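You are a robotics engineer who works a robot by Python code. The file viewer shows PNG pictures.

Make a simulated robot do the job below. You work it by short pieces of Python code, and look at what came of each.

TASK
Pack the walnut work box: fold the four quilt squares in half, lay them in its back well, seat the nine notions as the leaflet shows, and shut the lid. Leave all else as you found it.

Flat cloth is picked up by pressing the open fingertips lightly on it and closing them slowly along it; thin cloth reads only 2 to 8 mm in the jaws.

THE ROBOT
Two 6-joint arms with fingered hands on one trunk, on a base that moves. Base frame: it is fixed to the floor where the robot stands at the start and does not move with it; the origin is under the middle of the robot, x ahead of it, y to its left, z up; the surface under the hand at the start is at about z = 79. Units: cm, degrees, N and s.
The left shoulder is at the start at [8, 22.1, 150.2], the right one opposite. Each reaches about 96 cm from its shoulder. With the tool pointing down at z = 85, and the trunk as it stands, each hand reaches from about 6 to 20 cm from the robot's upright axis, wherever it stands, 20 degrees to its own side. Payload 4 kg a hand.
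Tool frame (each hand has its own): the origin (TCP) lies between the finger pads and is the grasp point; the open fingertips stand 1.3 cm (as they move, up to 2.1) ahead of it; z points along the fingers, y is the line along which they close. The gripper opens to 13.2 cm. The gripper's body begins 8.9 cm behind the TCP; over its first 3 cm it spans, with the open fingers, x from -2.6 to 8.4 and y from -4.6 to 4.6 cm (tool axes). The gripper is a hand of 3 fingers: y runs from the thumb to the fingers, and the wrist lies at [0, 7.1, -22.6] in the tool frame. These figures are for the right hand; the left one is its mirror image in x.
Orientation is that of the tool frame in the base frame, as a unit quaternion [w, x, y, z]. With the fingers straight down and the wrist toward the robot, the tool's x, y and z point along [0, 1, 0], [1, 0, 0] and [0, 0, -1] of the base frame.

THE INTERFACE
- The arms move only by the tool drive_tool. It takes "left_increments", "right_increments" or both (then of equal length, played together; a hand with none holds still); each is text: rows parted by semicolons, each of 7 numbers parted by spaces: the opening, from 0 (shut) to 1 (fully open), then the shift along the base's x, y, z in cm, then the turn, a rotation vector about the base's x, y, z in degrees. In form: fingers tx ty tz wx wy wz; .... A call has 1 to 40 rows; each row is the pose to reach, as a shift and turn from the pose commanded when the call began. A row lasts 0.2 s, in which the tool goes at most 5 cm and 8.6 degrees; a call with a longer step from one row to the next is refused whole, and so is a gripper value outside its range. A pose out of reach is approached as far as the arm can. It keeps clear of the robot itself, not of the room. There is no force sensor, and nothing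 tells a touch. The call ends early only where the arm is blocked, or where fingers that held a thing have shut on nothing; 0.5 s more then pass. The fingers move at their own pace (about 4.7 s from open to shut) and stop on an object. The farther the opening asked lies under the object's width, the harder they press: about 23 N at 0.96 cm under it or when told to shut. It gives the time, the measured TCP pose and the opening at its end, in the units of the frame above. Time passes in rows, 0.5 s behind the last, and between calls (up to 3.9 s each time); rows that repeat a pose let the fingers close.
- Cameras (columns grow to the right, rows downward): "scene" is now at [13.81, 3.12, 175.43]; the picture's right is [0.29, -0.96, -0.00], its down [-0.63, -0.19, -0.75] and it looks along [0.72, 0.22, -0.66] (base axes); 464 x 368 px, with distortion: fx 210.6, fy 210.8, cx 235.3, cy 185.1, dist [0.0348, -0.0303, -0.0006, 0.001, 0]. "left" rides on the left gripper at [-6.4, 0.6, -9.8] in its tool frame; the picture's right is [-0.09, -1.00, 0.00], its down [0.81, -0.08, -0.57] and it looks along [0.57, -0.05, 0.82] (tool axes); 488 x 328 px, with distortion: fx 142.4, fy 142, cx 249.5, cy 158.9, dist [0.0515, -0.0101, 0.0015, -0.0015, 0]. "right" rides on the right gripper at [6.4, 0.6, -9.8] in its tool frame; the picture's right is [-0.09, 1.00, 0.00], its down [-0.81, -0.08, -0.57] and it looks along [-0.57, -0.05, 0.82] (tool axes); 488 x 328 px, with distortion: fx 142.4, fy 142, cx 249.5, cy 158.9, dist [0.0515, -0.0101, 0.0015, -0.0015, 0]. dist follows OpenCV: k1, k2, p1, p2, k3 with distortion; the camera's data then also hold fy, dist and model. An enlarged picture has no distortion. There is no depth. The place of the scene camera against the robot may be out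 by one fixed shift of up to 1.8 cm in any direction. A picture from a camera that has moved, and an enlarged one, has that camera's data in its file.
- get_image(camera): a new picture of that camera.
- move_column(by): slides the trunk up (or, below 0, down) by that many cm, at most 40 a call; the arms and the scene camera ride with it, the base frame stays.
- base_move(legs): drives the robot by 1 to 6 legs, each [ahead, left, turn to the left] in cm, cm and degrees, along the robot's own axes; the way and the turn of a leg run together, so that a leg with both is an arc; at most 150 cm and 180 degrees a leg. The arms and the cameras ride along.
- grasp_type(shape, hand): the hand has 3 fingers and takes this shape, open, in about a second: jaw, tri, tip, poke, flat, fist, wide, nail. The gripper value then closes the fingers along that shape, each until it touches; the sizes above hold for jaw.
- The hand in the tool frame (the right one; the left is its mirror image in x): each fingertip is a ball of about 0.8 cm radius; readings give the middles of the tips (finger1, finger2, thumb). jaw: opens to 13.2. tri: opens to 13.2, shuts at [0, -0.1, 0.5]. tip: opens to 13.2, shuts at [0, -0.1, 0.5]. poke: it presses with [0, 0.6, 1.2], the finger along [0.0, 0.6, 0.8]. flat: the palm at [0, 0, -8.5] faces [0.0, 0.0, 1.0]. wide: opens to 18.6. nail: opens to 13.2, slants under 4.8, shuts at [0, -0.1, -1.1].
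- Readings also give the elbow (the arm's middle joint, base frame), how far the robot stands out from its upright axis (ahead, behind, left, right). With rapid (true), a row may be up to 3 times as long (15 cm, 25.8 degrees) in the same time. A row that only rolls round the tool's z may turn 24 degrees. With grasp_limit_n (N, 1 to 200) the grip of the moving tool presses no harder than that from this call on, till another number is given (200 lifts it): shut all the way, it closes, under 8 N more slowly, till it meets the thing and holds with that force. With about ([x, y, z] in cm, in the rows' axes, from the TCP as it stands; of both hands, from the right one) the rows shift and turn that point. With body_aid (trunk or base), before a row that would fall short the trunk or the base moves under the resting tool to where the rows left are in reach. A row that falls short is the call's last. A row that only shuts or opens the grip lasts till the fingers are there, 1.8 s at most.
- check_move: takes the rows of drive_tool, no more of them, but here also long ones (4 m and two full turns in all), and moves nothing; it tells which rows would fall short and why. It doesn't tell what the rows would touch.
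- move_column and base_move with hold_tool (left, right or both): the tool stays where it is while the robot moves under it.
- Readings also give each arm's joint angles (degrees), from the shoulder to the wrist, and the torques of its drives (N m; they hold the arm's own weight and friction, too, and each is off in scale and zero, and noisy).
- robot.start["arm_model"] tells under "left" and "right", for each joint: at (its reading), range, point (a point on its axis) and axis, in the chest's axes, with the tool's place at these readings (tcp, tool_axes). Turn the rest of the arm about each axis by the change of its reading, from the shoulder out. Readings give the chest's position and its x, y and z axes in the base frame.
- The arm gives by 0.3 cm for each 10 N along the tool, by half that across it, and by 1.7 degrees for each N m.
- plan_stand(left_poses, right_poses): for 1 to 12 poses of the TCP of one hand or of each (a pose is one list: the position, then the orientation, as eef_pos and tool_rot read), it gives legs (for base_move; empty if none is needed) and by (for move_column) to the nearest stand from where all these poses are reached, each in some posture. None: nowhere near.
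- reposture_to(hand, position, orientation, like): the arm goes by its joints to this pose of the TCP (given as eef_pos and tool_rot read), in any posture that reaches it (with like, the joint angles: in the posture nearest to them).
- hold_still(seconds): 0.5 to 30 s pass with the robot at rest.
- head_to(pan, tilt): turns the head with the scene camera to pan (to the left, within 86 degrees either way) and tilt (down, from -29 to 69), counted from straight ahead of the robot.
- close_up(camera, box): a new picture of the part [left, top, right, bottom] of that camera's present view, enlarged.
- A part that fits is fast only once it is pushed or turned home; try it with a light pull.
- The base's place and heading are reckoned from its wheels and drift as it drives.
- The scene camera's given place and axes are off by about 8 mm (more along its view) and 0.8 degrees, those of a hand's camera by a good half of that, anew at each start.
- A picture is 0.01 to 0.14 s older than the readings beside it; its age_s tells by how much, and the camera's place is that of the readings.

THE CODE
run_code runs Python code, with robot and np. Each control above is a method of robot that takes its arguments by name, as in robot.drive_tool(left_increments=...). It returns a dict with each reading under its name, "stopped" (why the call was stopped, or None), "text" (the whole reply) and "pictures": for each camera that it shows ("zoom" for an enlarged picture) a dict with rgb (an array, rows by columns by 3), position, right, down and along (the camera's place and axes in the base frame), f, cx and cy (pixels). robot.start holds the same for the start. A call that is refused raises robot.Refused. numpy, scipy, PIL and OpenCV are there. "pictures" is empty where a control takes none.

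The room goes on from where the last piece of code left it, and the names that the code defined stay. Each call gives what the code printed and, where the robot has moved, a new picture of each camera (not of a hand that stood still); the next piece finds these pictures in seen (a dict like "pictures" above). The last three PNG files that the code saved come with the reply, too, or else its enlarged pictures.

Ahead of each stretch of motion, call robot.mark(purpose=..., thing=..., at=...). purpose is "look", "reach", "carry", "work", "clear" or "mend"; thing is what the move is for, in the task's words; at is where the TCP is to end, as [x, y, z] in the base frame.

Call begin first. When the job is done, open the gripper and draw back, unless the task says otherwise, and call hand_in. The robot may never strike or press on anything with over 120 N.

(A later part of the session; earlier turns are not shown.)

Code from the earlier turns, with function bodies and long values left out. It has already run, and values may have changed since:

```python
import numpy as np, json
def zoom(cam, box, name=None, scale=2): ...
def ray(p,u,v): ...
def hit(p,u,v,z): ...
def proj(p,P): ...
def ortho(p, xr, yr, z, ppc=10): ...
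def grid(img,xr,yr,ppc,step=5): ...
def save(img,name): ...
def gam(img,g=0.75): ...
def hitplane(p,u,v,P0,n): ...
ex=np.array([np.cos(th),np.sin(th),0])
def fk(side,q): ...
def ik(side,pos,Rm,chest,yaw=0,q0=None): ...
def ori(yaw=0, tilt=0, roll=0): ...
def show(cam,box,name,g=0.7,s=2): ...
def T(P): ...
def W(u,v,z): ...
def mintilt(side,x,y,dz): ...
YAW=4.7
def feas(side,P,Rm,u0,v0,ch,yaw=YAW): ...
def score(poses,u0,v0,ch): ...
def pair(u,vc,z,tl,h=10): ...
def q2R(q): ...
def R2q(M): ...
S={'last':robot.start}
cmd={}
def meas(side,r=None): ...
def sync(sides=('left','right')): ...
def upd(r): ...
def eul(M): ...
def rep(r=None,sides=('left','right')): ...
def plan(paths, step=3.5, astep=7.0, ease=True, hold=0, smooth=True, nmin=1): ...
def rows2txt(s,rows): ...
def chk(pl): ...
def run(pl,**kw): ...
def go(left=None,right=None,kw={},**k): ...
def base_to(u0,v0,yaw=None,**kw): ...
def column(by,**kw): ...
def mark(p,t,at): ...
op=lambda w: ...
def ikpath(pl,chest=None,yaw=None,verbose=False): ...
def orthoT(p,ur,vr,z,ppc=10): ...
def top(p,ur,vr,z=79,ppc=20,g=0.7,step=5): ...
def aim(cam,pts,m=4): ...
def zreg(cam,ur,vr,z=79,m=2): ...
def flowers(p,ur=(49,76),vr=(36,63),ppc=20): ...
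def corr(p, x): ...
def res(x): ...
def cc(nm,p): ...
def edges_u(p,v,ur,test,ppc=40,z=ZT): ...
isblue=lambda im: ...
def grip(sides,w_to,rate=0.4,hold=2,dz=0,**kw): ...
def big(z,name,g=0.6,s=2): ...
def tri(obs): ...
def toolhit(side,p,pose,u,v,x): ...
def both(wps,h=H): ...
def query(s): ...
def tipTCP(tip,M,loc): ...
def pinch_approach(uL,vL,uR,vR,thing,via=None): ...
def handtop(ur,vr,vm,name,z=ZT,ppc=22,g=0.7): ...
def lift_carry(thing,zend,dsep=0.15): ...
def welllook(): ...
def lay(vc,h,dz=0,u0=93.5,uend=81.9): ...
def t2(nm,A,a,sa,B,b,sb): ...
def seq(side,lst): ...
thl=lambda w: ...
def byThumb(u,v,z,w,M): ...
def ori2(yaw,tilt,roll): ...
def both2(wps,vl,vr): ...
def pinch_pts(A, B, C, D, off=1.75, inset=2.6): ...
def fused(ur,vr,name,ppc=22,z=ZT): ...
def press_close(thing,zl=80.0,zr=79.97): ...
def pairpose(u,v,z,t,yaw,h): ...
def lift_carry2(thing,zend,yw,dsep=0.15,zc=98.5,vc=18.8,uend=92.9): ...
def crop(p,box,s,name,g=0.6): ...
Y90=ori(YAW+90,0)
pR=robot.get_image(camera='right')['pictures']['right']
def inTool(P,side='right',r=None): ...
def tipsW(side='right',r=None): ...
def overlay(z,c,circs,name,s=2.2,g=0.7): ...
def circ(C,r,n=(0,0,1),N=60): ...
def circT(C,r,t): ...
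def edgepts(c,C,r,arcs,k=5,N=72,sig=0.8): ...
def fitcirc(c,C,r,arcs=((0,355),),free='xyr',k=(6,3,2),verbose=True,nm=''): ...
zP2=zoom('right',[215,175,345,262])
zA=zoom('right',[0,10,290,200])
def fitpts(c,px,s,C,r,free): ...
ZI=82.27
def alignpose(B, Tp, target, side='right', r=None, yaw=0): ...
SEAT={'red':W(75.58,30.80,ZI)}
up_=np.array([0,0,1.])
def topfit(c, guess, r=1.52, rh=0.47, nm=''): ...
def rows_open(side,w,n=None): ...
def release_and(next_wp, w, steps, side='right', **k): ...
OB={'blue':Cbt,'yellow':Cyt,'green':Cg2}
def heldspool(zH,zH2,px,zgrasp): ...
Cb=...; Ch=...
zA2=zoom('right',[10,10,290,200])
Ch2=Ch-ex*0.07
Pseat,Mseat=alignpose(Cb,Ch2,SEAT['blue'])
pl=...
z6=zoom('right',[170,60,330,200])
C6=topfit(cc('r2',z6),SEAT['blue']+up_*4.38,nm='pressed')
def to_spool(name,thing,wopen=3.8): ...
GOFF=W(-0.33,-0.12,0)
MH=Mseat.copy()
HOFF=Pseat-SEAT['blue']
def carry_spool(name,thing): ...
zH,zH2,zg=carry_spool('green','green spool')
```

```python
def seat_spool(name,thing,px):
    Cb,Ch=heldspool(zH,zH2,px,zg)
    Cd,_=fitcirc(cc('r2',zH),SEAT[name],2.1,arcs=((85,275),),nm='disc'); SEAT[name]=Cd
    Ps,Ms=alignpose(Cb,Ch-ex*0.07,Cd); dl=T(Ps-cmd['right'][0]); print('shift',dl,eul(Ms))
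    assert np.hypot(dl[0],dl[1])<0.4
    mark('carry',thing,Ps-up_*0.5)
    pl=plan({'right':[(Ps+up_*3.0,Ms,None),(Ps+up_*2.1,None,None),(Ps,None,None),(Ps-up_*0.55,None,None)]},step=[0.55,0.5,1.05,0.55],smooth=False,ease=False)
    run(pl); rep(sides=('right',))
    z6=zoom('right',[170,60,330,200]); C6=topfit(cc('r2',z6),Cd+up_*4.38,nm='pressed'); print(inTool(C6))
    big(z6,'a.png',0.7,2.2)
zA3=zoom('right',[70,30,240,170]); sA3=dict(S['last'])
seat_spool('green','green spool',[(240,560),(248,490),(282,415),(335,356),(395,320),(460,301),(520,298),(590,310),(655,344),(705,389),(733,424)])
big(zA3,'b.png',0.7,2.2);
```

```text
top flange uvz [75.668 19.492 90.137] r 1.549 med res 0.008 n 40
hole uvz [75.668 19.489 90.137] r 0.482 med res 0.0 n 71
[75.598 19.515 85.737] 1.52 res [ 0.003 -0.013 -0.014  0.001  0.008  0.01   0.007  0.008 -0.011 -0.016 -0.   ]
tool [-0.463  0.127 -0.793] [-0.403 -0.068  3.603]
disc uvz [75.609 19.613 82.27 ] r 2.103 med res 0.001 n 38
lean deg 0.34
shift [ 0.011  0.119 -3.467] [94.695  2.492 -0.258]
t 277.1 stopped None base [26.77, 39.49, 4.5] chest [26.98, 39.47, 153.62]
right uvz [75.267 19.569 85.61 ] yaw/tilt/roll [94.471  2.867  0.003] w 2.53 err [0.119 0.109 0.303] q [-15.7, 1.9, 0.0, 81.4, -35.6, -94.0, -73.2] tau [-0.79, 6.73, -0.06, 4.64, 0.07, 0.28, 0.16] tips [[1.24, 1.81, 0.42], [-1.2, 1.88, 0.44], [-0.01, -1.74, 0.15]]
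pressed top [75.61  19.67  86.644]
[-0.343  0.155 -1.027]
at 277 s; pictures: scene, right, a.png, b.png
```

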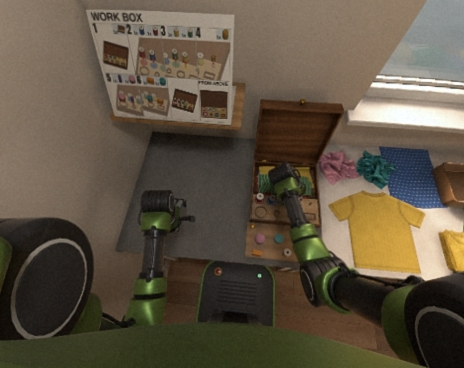

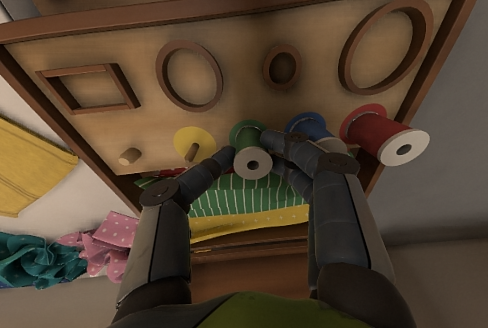

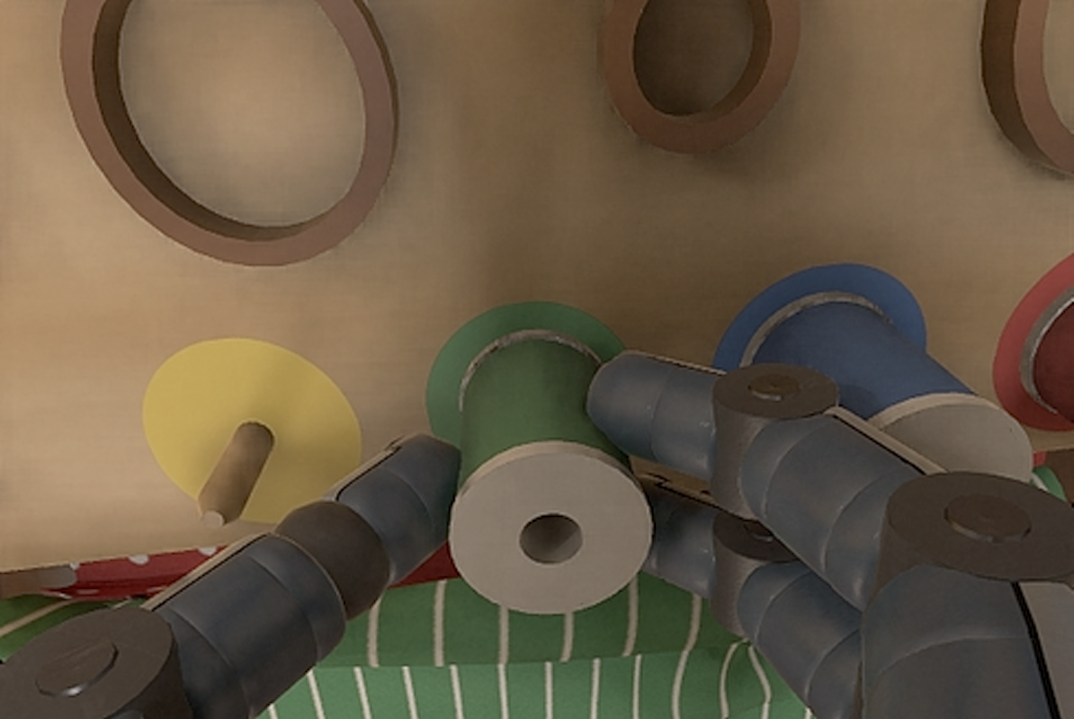

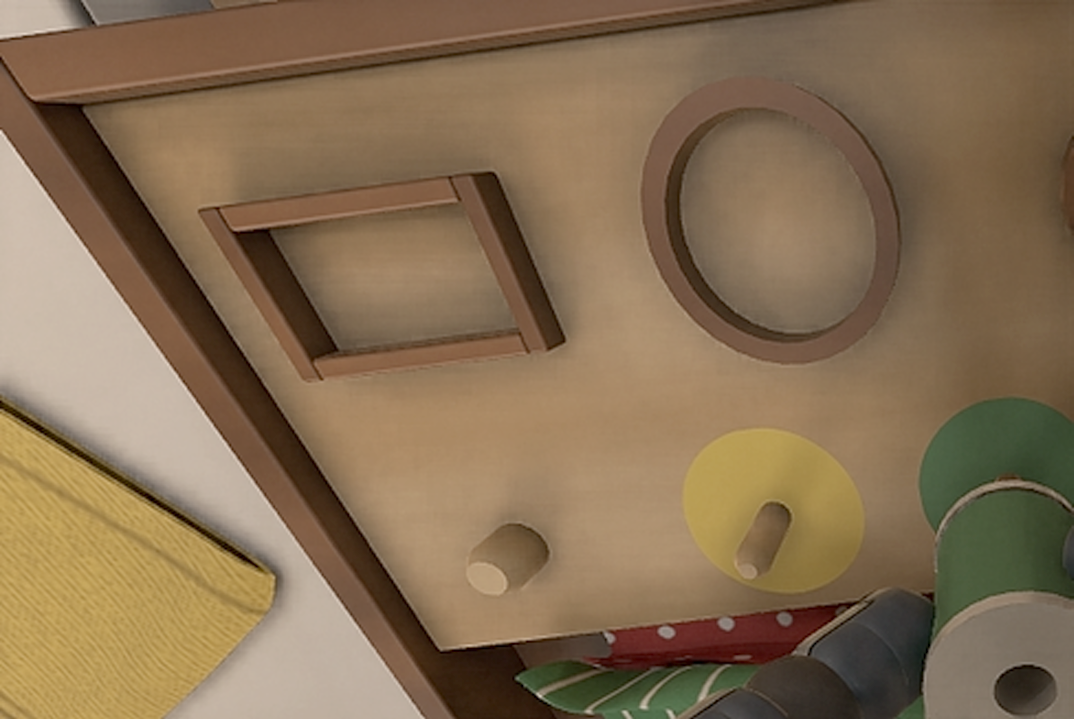

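```python
mark('clear','green spool',cmd['right'][0]+up_*3)
grip(['right'],3.8,rate=2,hold=0)
OB['yellow']=OB['yellow']+W(0.08,-0.05,0)
to_spool('yellow','yellow spool')
zT1=zoom('right',[330,70,488,230]); big(zT1,'a.png',0.7,2.2); pT1=robot.get_image(camera='right')['pictures']['right']
```

```text
t 281.4 stopped None base [26.77, 39.49, 4.5] chest [26.99, 39.4, 153.6]
right uvz [53.253 18.228 83.03 ] yaw/tilt/roll [94.701  0.348  0.1  ] w 3.74 err [0.053 0.024 0.08 ] q [-33.8, -27.0, 0.0, 101.5, -32.3, -97.9, -53.9] tau [-0.99, -0.88, -0.8, 5.96, -0.29, -0.19, 0.13] tips [[1.21, 2.73, 0.51], [-1.22, 2.84, 0.62], [-0.03, -2.88, 0.38]]
hole uvz [53.589 18.301 83.79 ] r 0.476 med res 0.0 n 71
[-0.335  0.078 -0.76 ]
at 281 s; pictures: scene, right, b.png, a.png
```

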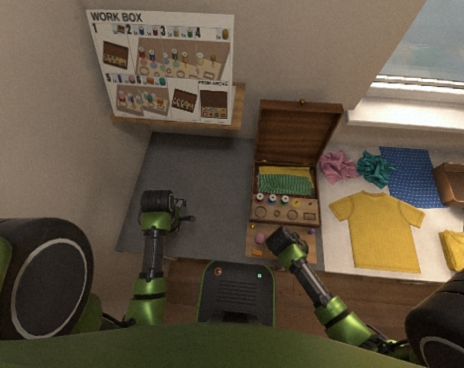

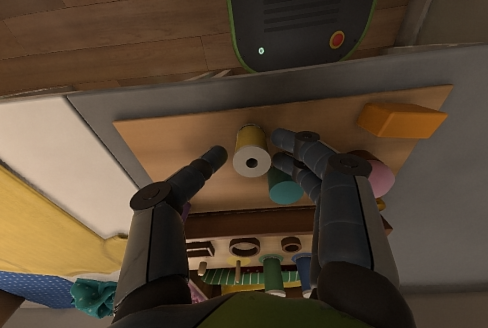

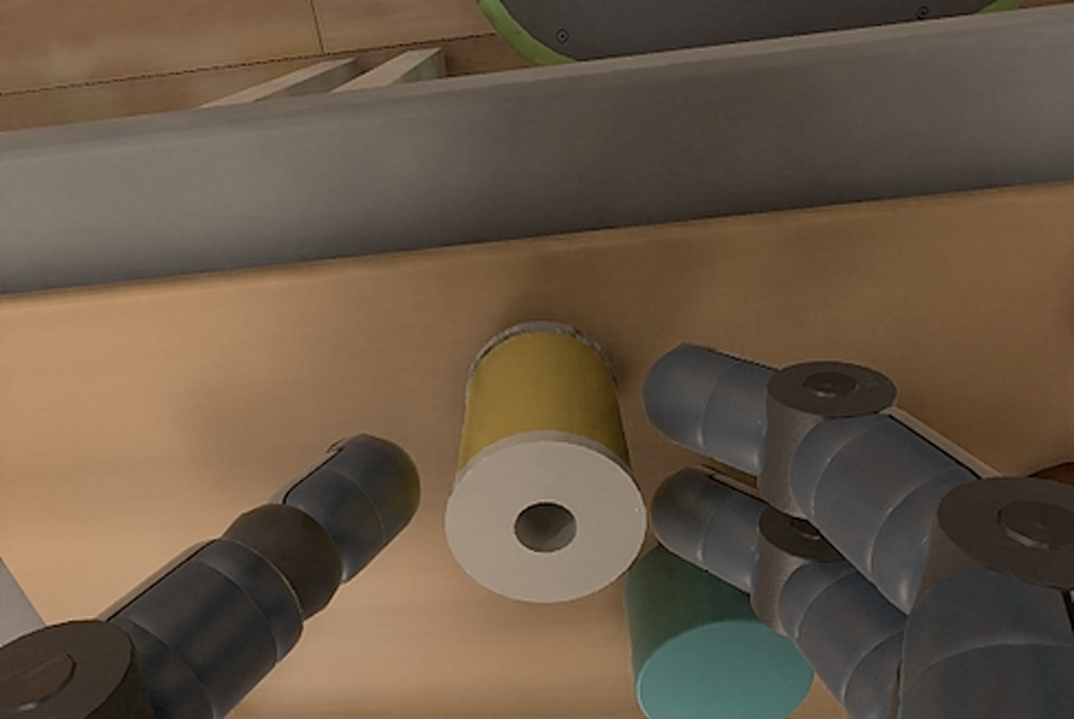

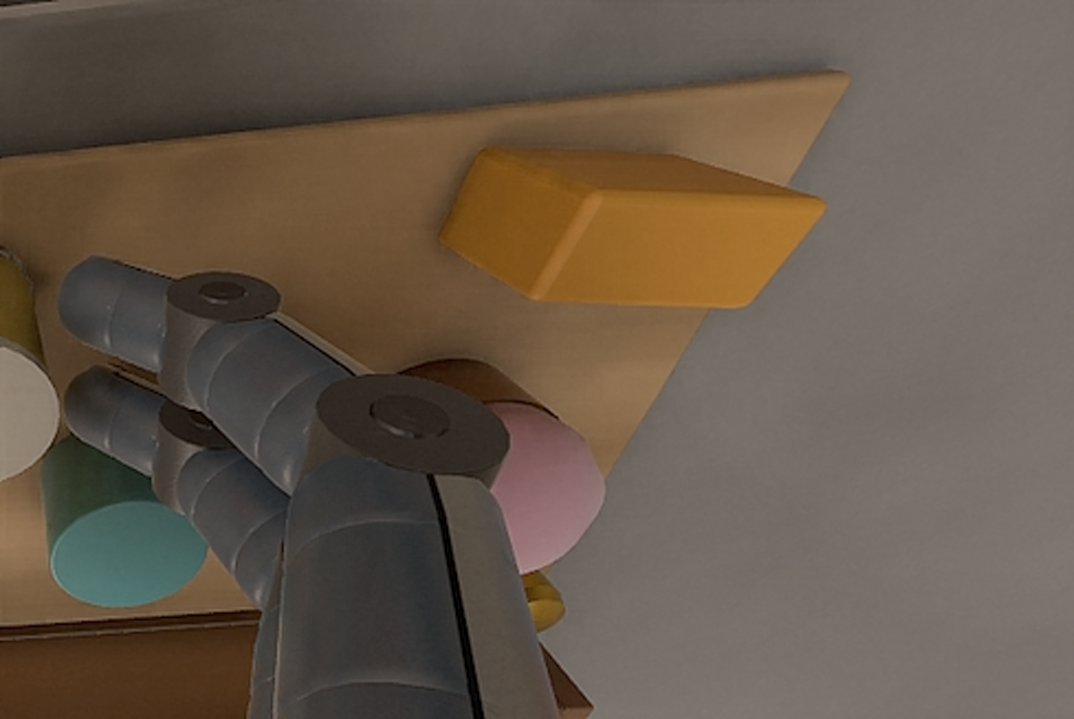

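```python
zT2=zoom('right',[250,150,330,215])
HOFF=HOFF+W(0.03,0.05,0); SEAT['yellow']=W(75.64,14.02,ZI)
zH,zH2,zg=carry_spool('yellow','yellow spool')
zA4=zoom('right',[130,30,260,160]); sA4=dict(S['last']); big(zA4,'c.png',0.7,2.2);
```

```text
t 283.1 stopped None base [26.77, 39.49, 4.5] chest [26.99, 39.4, 153.6]
right uvz [53.243 18.239 83.02 ] yaw/tilt/roll [94.701  0.353  0.215] w 2.62 err [0.043 0.034 0.07 ] q [-33.8, -27.0, 0.0, 101.5, -32.3, -97.9, -53.9] tau [-1.1, -1.31, -0.25, 6.66, -0.47, -0.32, 0.18] tips [[1.17, 1.86, 0.46], [-1.29, 1.82, 0.34], [0.0, -1.8, 0.2]]
t 285.8 stopped None base [26.77, 39.49, 4.5] chest [27.12, 39.42, 153.6]
right uvz [75.246 13.831 89.37 ] yaw/tilt/roll [94.815  2.981 -0.011] w 2.62 err [0.08  0.017 0.047] q [-7.2, -1.0, 0.0, 91.2, -36.8, -94.4, -84.3] tau [-0.51, 9.35, -0.49, 7.18, -0.49, 0.06, 0.14] tips [[1.17, 1.86, 0.46], [-1.29, 1.82, 0.34], [0.0, -1.8, 0.2]]
at 286 s; pictures: scene, right, a.png, b.png, c.png
```

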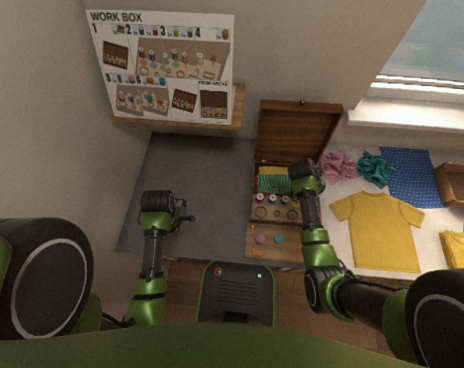

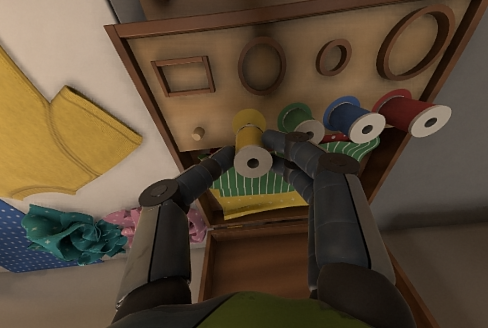

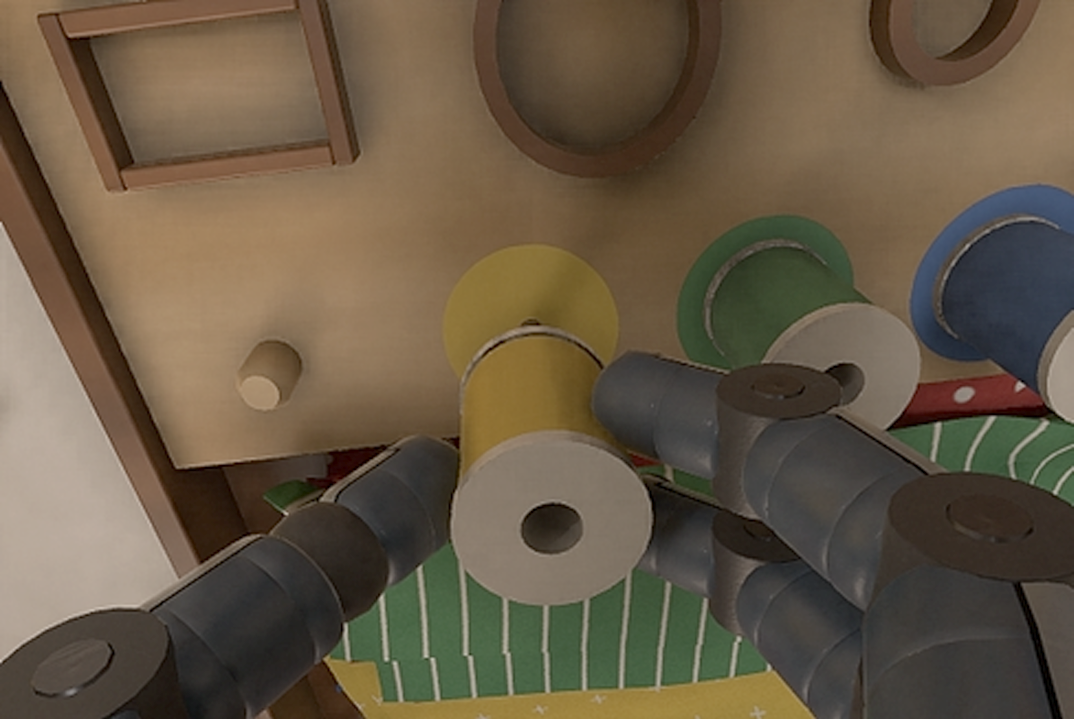

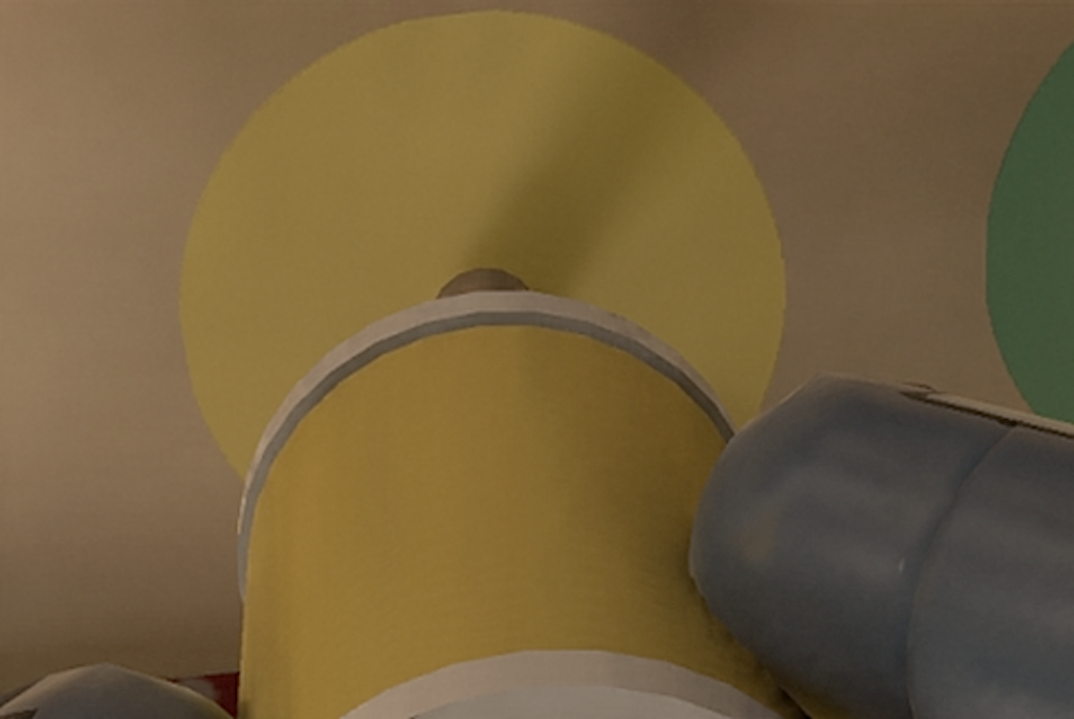

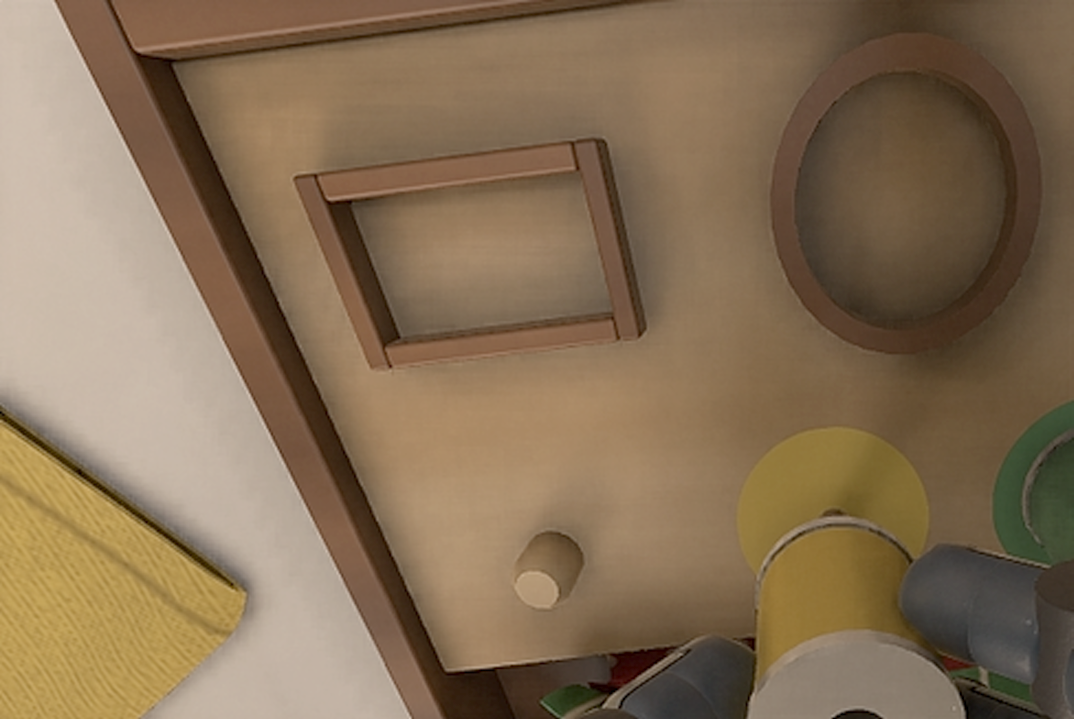

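```python
seat_spool('yellow','yellow spool',[(237,550),(245,482),(279,407),(332,348),(392,312),(457,293),(515,290),(586,302),(651,336),(703,383),(733,426)])
zS2=aim('scene',[W(48,17,79),W(48,36,79),W(68,17,83),W(68,36,83)]); big(zS2,'b.png',0.7,2.4)
zS3=aim('scene',[W(60,29,79),W(60,36,79),W(67,29,83),W(67,36,83)],m=1); big(zS3,'c.png',0.7,1.8);
```

```text
top flange uvz [75.649 13.953 90.148] r 1.537 med res 0.004 n 40
hole uvz [75.626 13.956 90.148] r 0.482 med res 0.0 n 71
[75.634 13.936 85.748] 1.52 res [-0.001 -0.015 -0.014  0.001  0.008  0.011  0.008  0.008 -0.011 -0.016 -0.008]
tool [-0.38   0.164 -0.771] [-0.388 -0.084  3.622]
disc uvz [75.65  13.996 82.27 ] r 2.1 med res 0.001 n 38
lean deg 1.05
shift [ 0.08   0.044 -3.473] [94.695  3.083  0.756]
t 287.5 stopped None base [26.77, 39.49, 4.5] chest [26.94, 39.48, 153.62]
right uvz [75.372 13.891 85.65 ] yaw/tilt/roll [94.716  3.348  0.55 ] w 2.62 err [0.124 0.037 0.349] q [-6.9, 0.6, 0.0, 83.0, -36.2, -89.4, -81.0] tau [-0.12, 6.92, -1.22, 4.41, 0.0, 0.3, 0.16] tips [[1.19, 1.79, 0.38], [-1.29, 1.82, 0.34], [0.0, -1.8, 0.2]]
pressed top [75.664 14.004 86.625]
[-0.283  0.17  -0.969]
at 287 s; pictures: scene, right, a.png, b.png, c.png
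```

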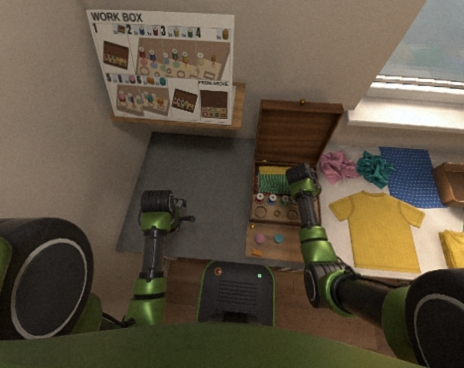

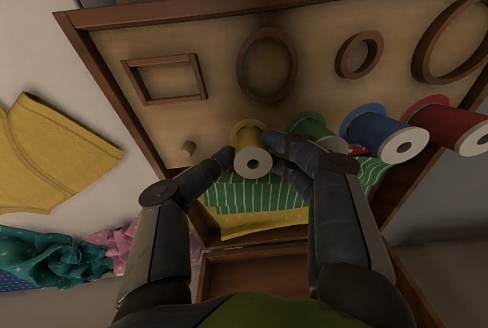

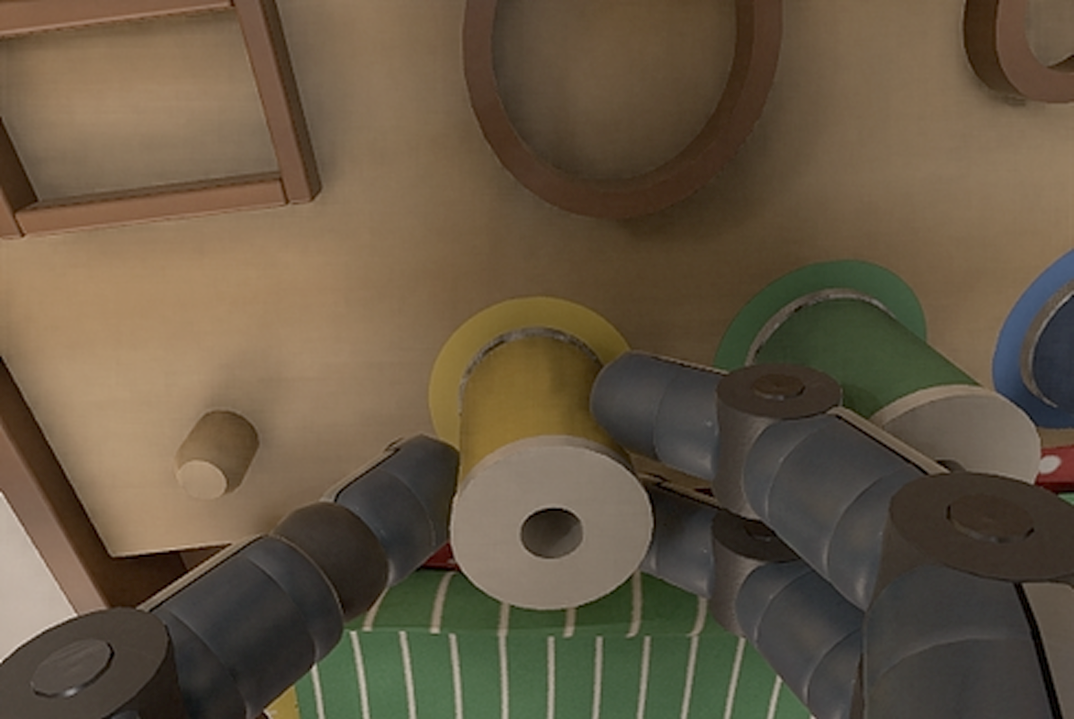

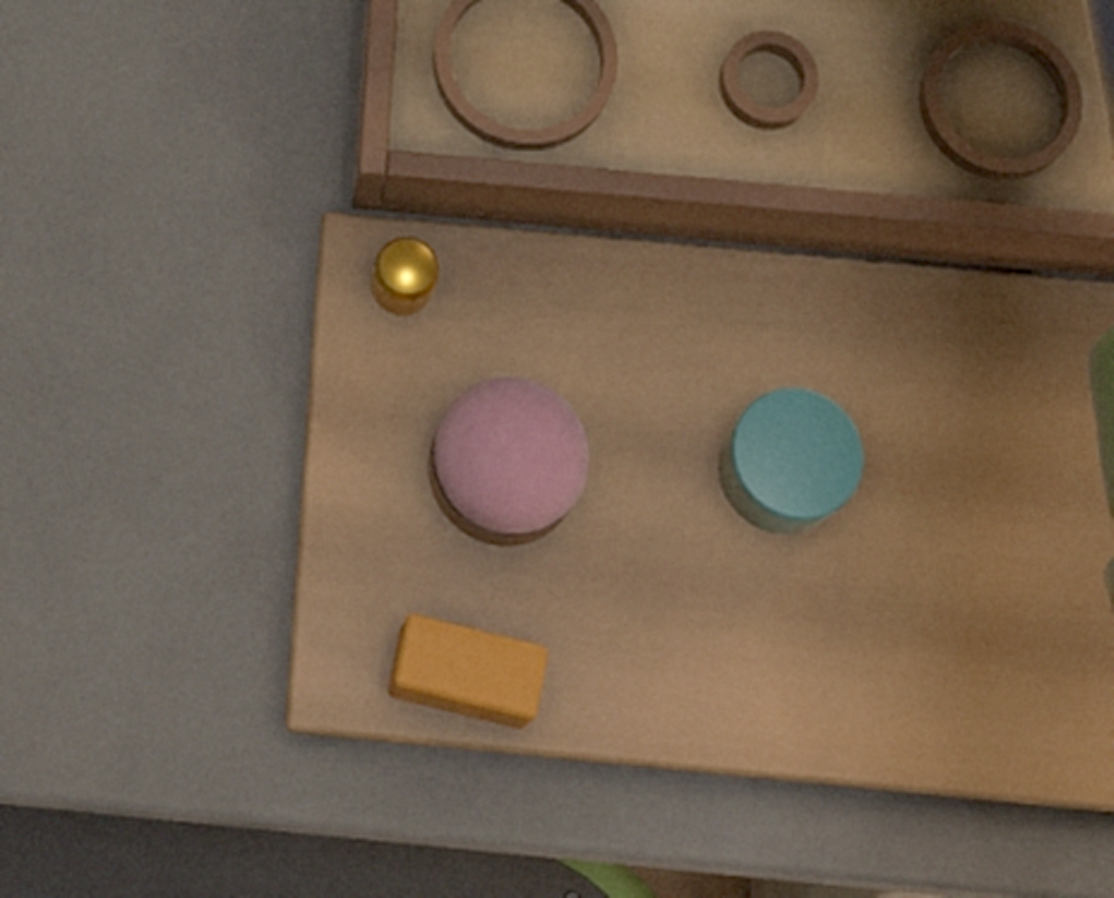

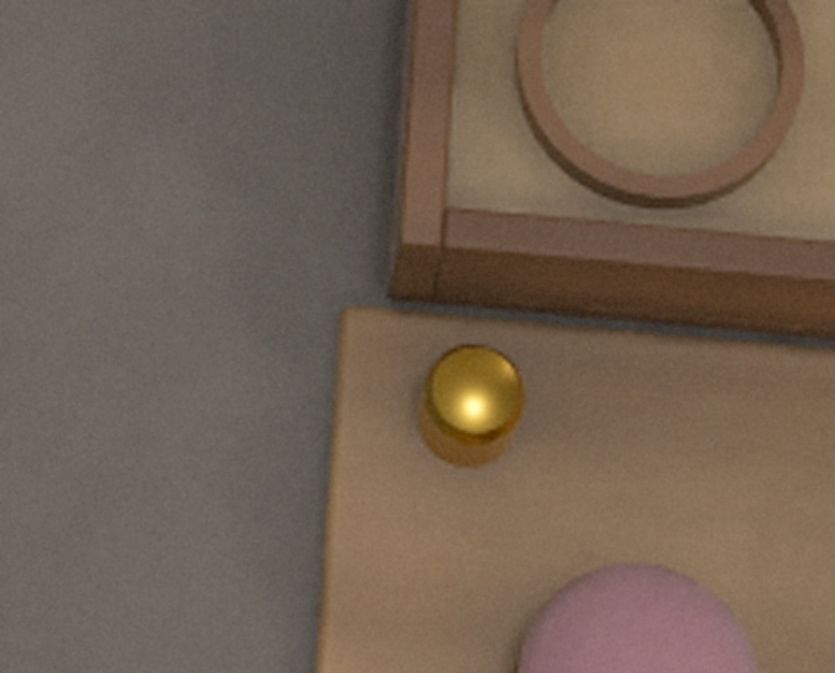

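```python
def toolpt(z,px,x,s=2.2):
    c=cc('r2',z); p,M=meas('right'); o=M.T@(np.array(c['position'])-p); d=M.T@ray(c,px[0]/s,px[1]/s)
    return o+d*(x-o[0])/d[0]
zF=zoom('right',[110,110,400,328]); big(zF,'a.png',0.6,2.4); print(zF['rgb'].shape)
z6=zoom('right',[170,60,330,200])
for x in (1.6,1.9,2.2):
    print(x,'near distal',toolpt(z6,(778,386),x),'near mid',toolpt(z6,(990,517),x),'far distal',toolpt(z6,(765,538),x-2.4-0.3),'thumb mid',toolpt(z6,(72,667),x-1.2-0.15))
# thimble peg
Xp=t2('thimble peg tip',cc('r2',zA4),(537,588),2.2,cc('r2',zA),(243,557),2.4)
Xp=t2('thimble peg tip',cc('r2',zA4),(537,588),2.2,cc('r2',zP2),(337,658),2.2)
Xp=t2('thimble peg tip',cc('r2',z6),(202,479),2.2,cc('r2',zA2),(391,546),2.4)
cS3=cc('scene',zS3); cS2=cc('scene',zS2); cT1=cc('r2',zT1); cpR=cc('r2',pR)
t2('thimble top',cS3,(475,388),1.8,cpR,(1170,349),2.5)
for z in (81.3,81.6): print(T(hit(cS3,475/1.8,388/1.8,z)),T(hit(cpR,1170/2.5,349/2.5,z)))
print('box corner top',T(hit(cS3,398/1.8,241/1.8,83.2)),'bottom',T(hit(cS3,388/1.8,297/1.8,79.1)))
Ctl,rtl=fitcirc(cS2,hit(cS2,798/2.4,453/2.4,82.4),1.85,nm='teal scene')
for z in (82.0,82.2,82.4):
    fitcirc(cc('r2',zT2),W(59.1,21.6,z),1.85,arcs=((-120,120),),k=(25,12,6,3),nm='teal hand')
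    fitcirc(cpR,W(59.1,21.6,z),1.85,k=(4,3,2),nm='teal hand0')
fitcirc(cS2,W(69.85,29.8,83.15),2.28,arcs=((90,270),),k=(2,2),nm='big ring inner scene');
```

```text
(327, 488, 3)
1.6 near distal [ 1.6    3.474 -0.505] near mid [ 1.6    4.738 -3.737] far distal [-1.1    3.535 -0.455] thumb mid [ 0.25  -5.634 -3.635]
1.9 near distal [ 1.9    3.294 -1.083] near mid [ 1.9    4.48  -4.115] far distal [-0.8    3.416 -0.827] thumb mid [ 0.55  -5.333 -3.935]
2.2 near distal [ 2.2    3.113 -1.66 ] near mid [ 2.2    4.221 -4.492] far distal [-0.5    3.298 -1.2  ] thumb mid [ 0.85  -5.033 -4.235]
thimble peg tip [75.739  7.823 83.832] 0.04
thimble peg tip [75.67   7.876 83.866] 0.03
thimble peg tip [75.745  7.79  83.762] 0.03
thimble top [63.244 32.515 81.787] 0.17
[63.536 32.44  81.3  ] [63.384 33.256 81.3  ]
[63.463 32.458 81.6  ] [63.18  32.784 81.6  ]
box corner top [65.697 34.162 83.2  ] bottom [65.696 34.106 79.1  ]
teal scene uvz [59.018 21.089 82.4  ] r 1.822 med res 0.014 n 71
teal hand uvz [59.921 21.675 82.   ] r 1.942 med res 0.035 n 48
teal hand0 uvz [59.135 21.844 82.   ] r 1.872 med res 0.001 n 71
teal hand uvz [59.28  21.634 82.2  ] r 1.842 med res 0.004 n 48
teal hand0 uvz [59.053 21.674 82.2  ] r 1.847 med res 0.001 n 71
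teal hand uvz [59.046 21.58  82.4  ] r 1.808 med res 0.004 n 48
teal hand0 uvz [58.967 21.501 82.4  ] r 1.82 med res 0.002 n 71
big ring inner scene uvz [69.628 29.868 83.15 ] r 2.255 med res 0.016 n 36
at 287 s; pictures: a.png
```

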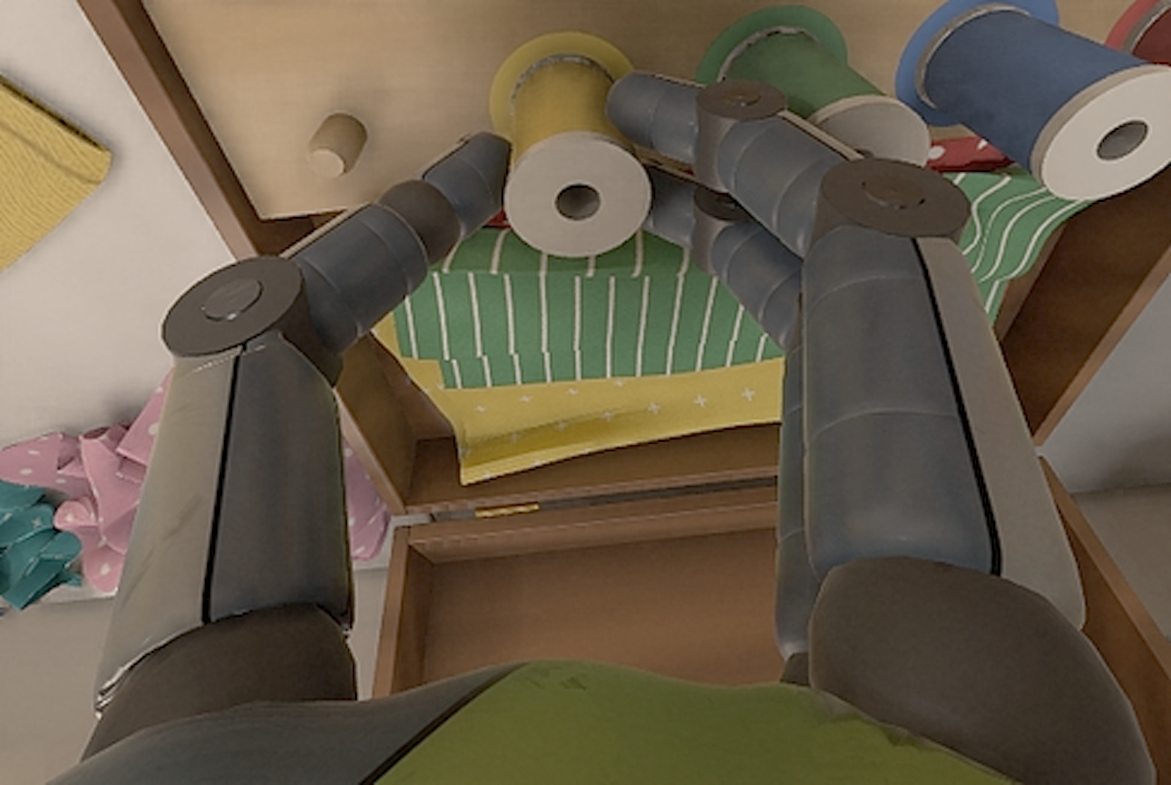

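```python
mark('clear','yellow spool',cmd['right'][0]+up_*3)
grip(['right'],3.8,rate=2,hold=0)
Y100=ori(YAW+100,0)
AX=np.array([-0.33,0.15,0])   # grasp axis in the tool frame as the hand camera sees it
OB['thimble']=W(63.55,32.85,81.6)
Pg=OB['thimble']-Y100@AX; Pg[2]=81.0
mark('reach','thimble',Pg)
p0=cmd['right'][0]
pl=plan({'right':[(p0+up_*3.0,None,None),(p0+W(-1.5,1.0,4.2),None,None),(W(66,27,88.3),Y100,op(2.5)),(Pg+W(0.3,-0.6,5.2),None,None),(Pg+up_*3.8,None,None)]},step=[1.8,2.5,4,3,1.5])
print(chk(pl)); run(pl); rep(sides=('right',))
zB=zoom('right',[170,60,330,200]); big(zB,'a.png',0.7,2.2)
zB2=zoom('right',[222,108,282,158]); big(zB2,'b.png',0.7,2.2);
```

```text
every row is in reach
right fingertips at the last pose, as now bent (base frame): [[58.6, 39.9, 84.4], [60.9, 40.5, 84.4], [61.0, 35.3, 84.5]]
t 291.5 stopped None base [26.77, 39.49, 4.5] chest [27.06, 39.46, 153.6]
right uvz [63.283 32.715 84.9  ] yaw/tilt/roll [104.705   0.128   0.099] w 2.66 err [0.027 0.072 0.1  ] q [-45.8, -4.3, 0.0, 86.5, -32.6, -105.5, -56.5] tau [-1.12, 7.67, -0.45, 6.69, -0.35, -0.11, 0.22] tips [[1.2, 1.97, 0.44], [-1.21, 2.0, 0.54], [0.06, -2.15, 0.35]]
at 291 s; pictures: scene, right, a.png, b.png
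```

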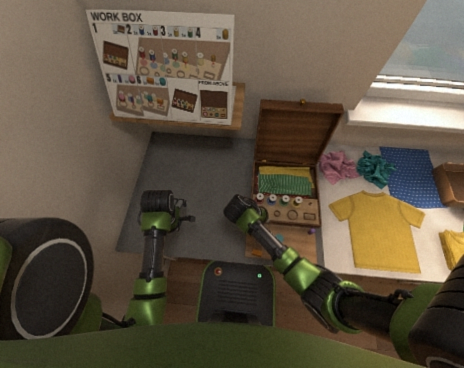

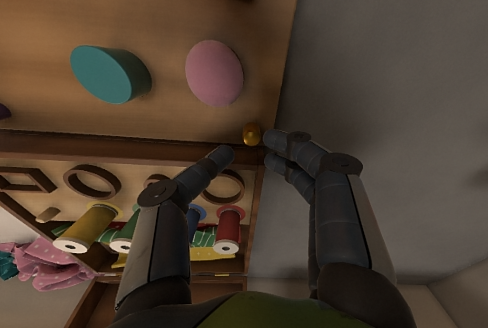

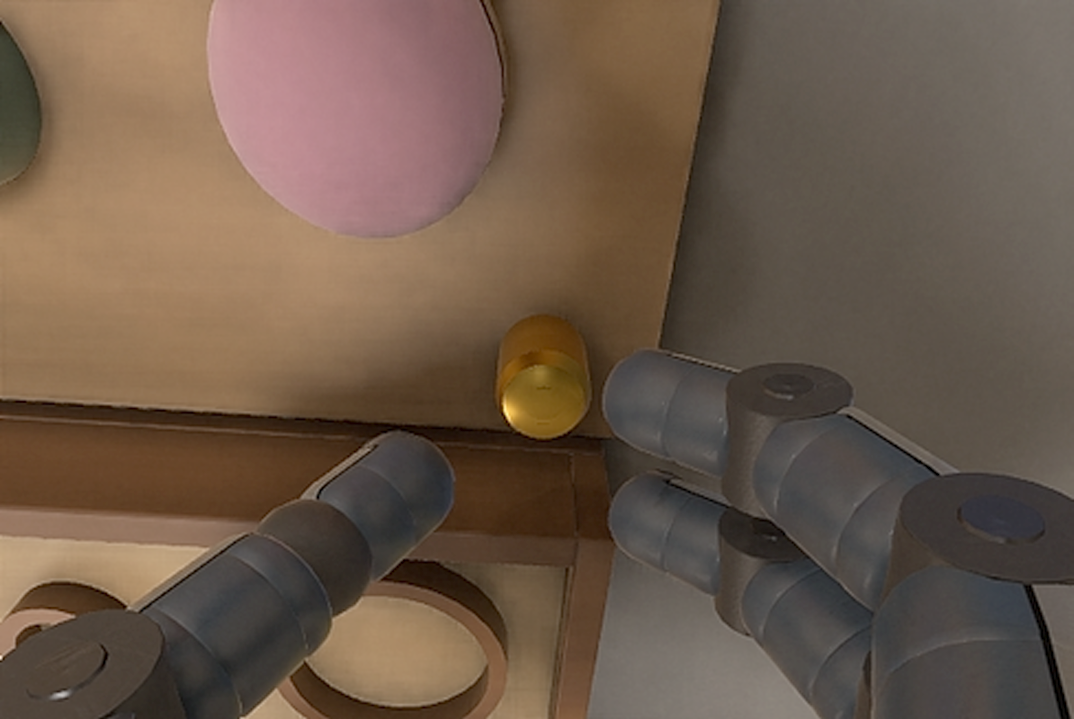

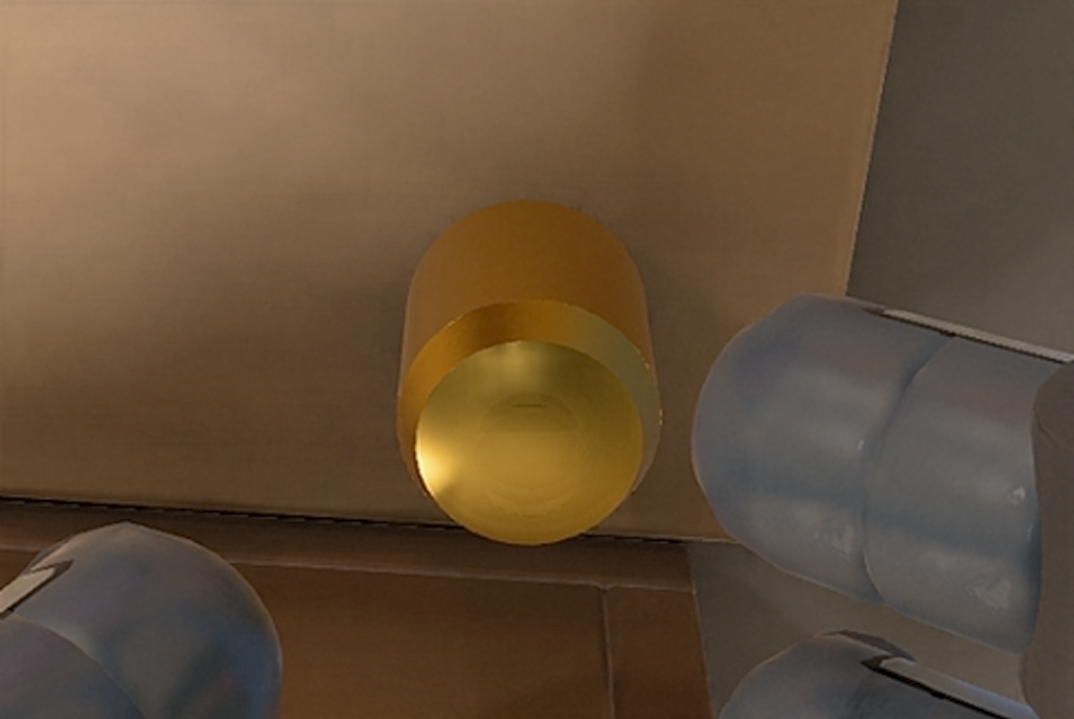

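```python
cB2=cc('r2',zB2); cB=cc('r2',zB)
pxb=[(407,300),(420,262),(450,226),(490,205),(528,200),(570,207),(610,234),(636,272),(647,310)]
for zb in (79.36,79.5):
    Cb,rb=fitpts(cB2,pxb,2.2,W(63.55,32.85,zb),0.9,'xyr')
pxs=[(398,415),(408,368),(440,330),(485,306),(530,299),(580,308),(625,337),(652,375),(661,420)]
pxt=[(416,440),(428,395),(465,357),(527,340),(590,358),(628,395),(642,445),(625,500),(585,534),(530,545),(470,530),(430,490)]
Cb,rb=fitpts(cB2,pxb,2.2,W(63.55,32.85,79.45),0.9,'xyr')
Cs,rs=fitpts(cB2,pxs,2.2,Cb+up_*1.8,rb,'zr')
Ctt,rtt=fitpts(cB2,pxt,2.2,Cb+up_*2.3,0.75,'zr')
Cs2,_=fitpts(cB2,pxs,2.2,Cs,rs,'xyr'); Ct2,_=fitpts(cB2,pxt,2.2,Ctt,rtt,'xyr')
print('rim front edge',T(hit(cB,200/2.2,515/2.2,83.2)),T(hit(cB,608/2.2,541/2.2,83.2)),'foot',T(hit(cB,603/2.2,449/2.2,79.1)),'board corner',T(hit(cB2,790/2.2,541/2.2,79.45)))
zPk=zoom('right',[150,20,290,120]); big(zPk,'a.png',0.7,2.2)
zTl=zoom('right',[50,25,170,115]); big(zTl,'b.png',0.7,2.2); sPk=dict(S['last'])
```

```text
[63.566 32.859 79.36 ] 0.956 res [-0.    -0.005  0.001  0.005  0.002  0.007 -0.01  -0.012  0.013]
[63.505 32.852 79.5  ] 0.947 res [-0.    -0.005  0.001  0.005  0.002  0.007 -0.01  -0.012  0.013]
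[63.527 32.854 79.45 ] 0.95 res [-0.    -0.005  0.001  0.005  0.002  0.007 -0.01  -0.012  0.013]
[63.527 32.854 81.333] 0.949 res [-0.012  0.006  0.    -0.002 -0.001  0.001 -0.002  0.003  0.006]
[63.527 32.854 81.701] 0.802 res [-0.007  0.005  0.011  0.007 -0.009 -0.009 -0.003  0.014  0.018 -0.003 -0.007 -0.018]
[63.526 32.858 81.333] 0.949 res [-0.009  0.009  0.002 -0.001 -0.001 -0.    -0.005  0.001  0.004]
[63.526 32.858 81.701] 0.802 res [-0.003  0.008  0.013  0.007 -0.011 -0.012 -0.006  0.011  0.016 -0.003 -0.005 -0.014]
rim front edge [65.667 26.428 83.2  ] [65.664 34.306 83.2  ] foot [65.98  34.565 79.1  ] board corner [65.396 35.283 79.45 ]
at 291 s; pictures: a.png, b.png
```

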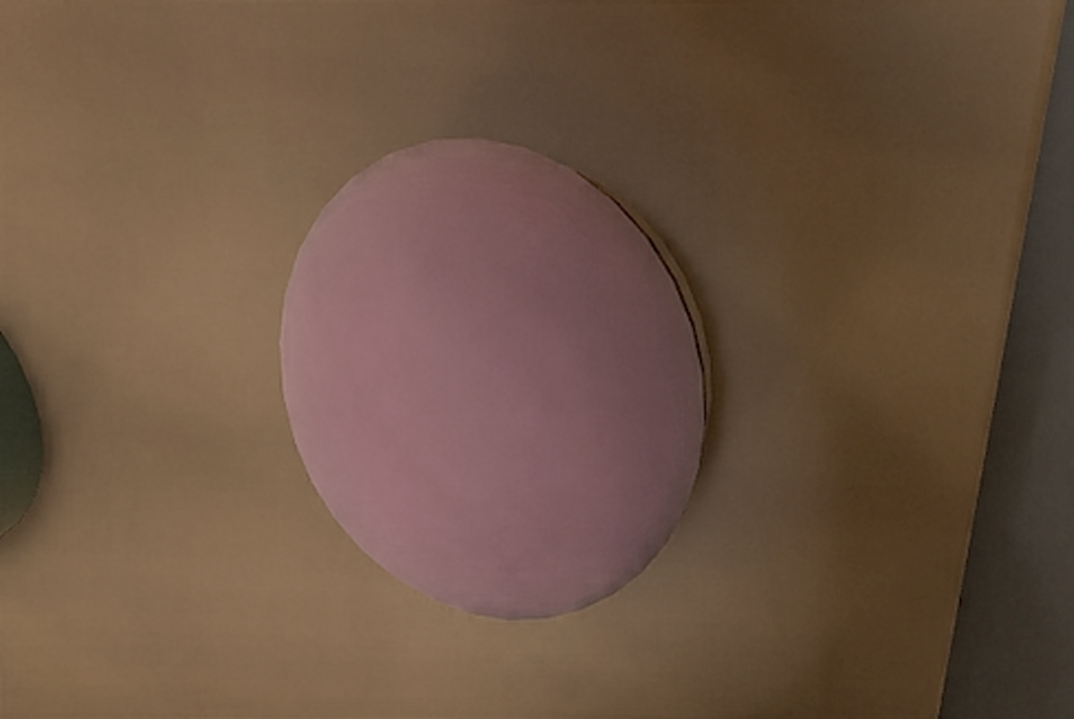

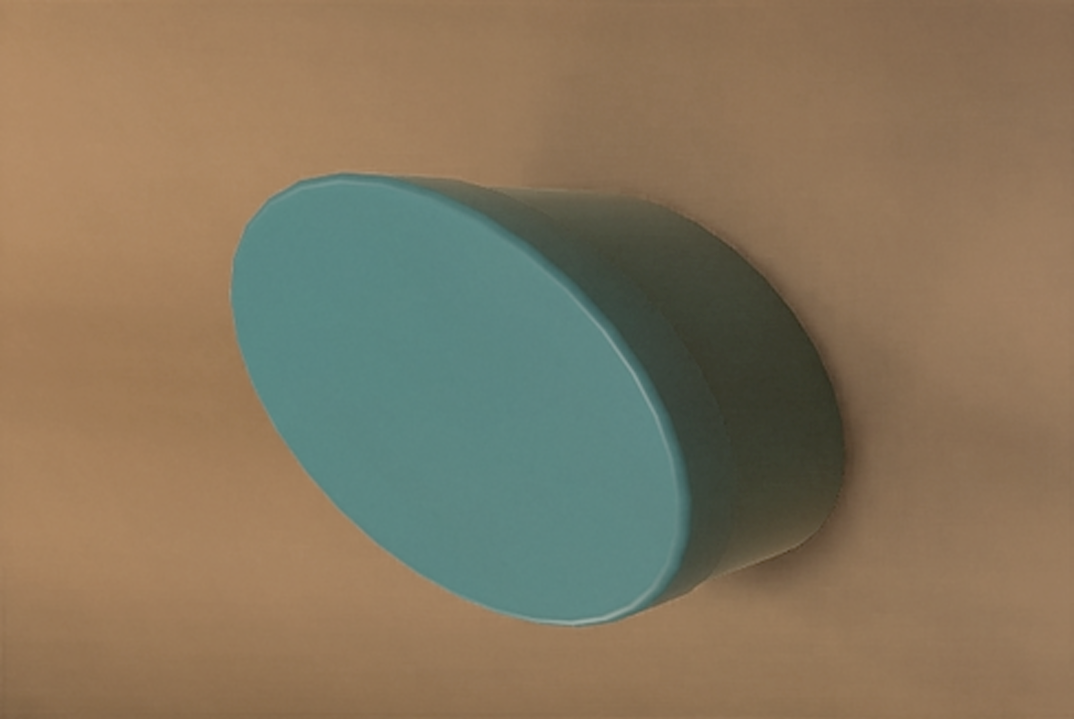

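```python
Pg=cmd['right'][0]+W(-0.04,-0.1,0); Pg[2]=80.92
go(right=[(Pg,None,None)],step=1.3); rep(sides=('right',))
grip(['right'],0.5,rate=0.5,hold=1,grasp_limit_n=10); rep(sides=('right',))
sG=dict(S['last'])
zG=zoom('right',[222,125,282,175]); big(zG,'a.png',0.7,2.2);
```

```text
t 292.7 stopped None base [26.77, 39.49, 4.5] chest [27.05, 39.48, 153.6]
right uvz [63.275 32.615 81.   ] yaw/tilt/roll [104.705   0.242   0.084] w 2.69 err [0.058 0.075 0.08 ] q [-45.6, -2.5, 0.0, 77.8, -31.8, -99.6, -52.9] tau [-0.86, 6.75, -0.8, 5.68, -0.28, 0.02, 0.36] tips [[1.2, 1.97, 0.44], [-1.21, 2.0, 0.54], [0.06, -2.15, 0.35]]
t 294.1 stopped None base [26.77, 39.49, 4.5] chest [27.05, 39.47, 153.6]
right uvz [63.275 32.615 80.97 ] yaw/tilt/roll [104.705   0.242   0.084] w 1.44 err [0.058 0.075 0.05 ] q [-45.6, -2.6, 0.0, 77.8, -31.8, -99.5, -52.9] tau [-1.31, 6.01, -0.64, 6.82, -0.29, -0.15, 0.2] tips [[1.27, 1.3, 0.33], [-1.29, 1.32, 0.52], [0.03, -1.3, 0.28]]
at 294 s; pictures: scene, right, a.png
```

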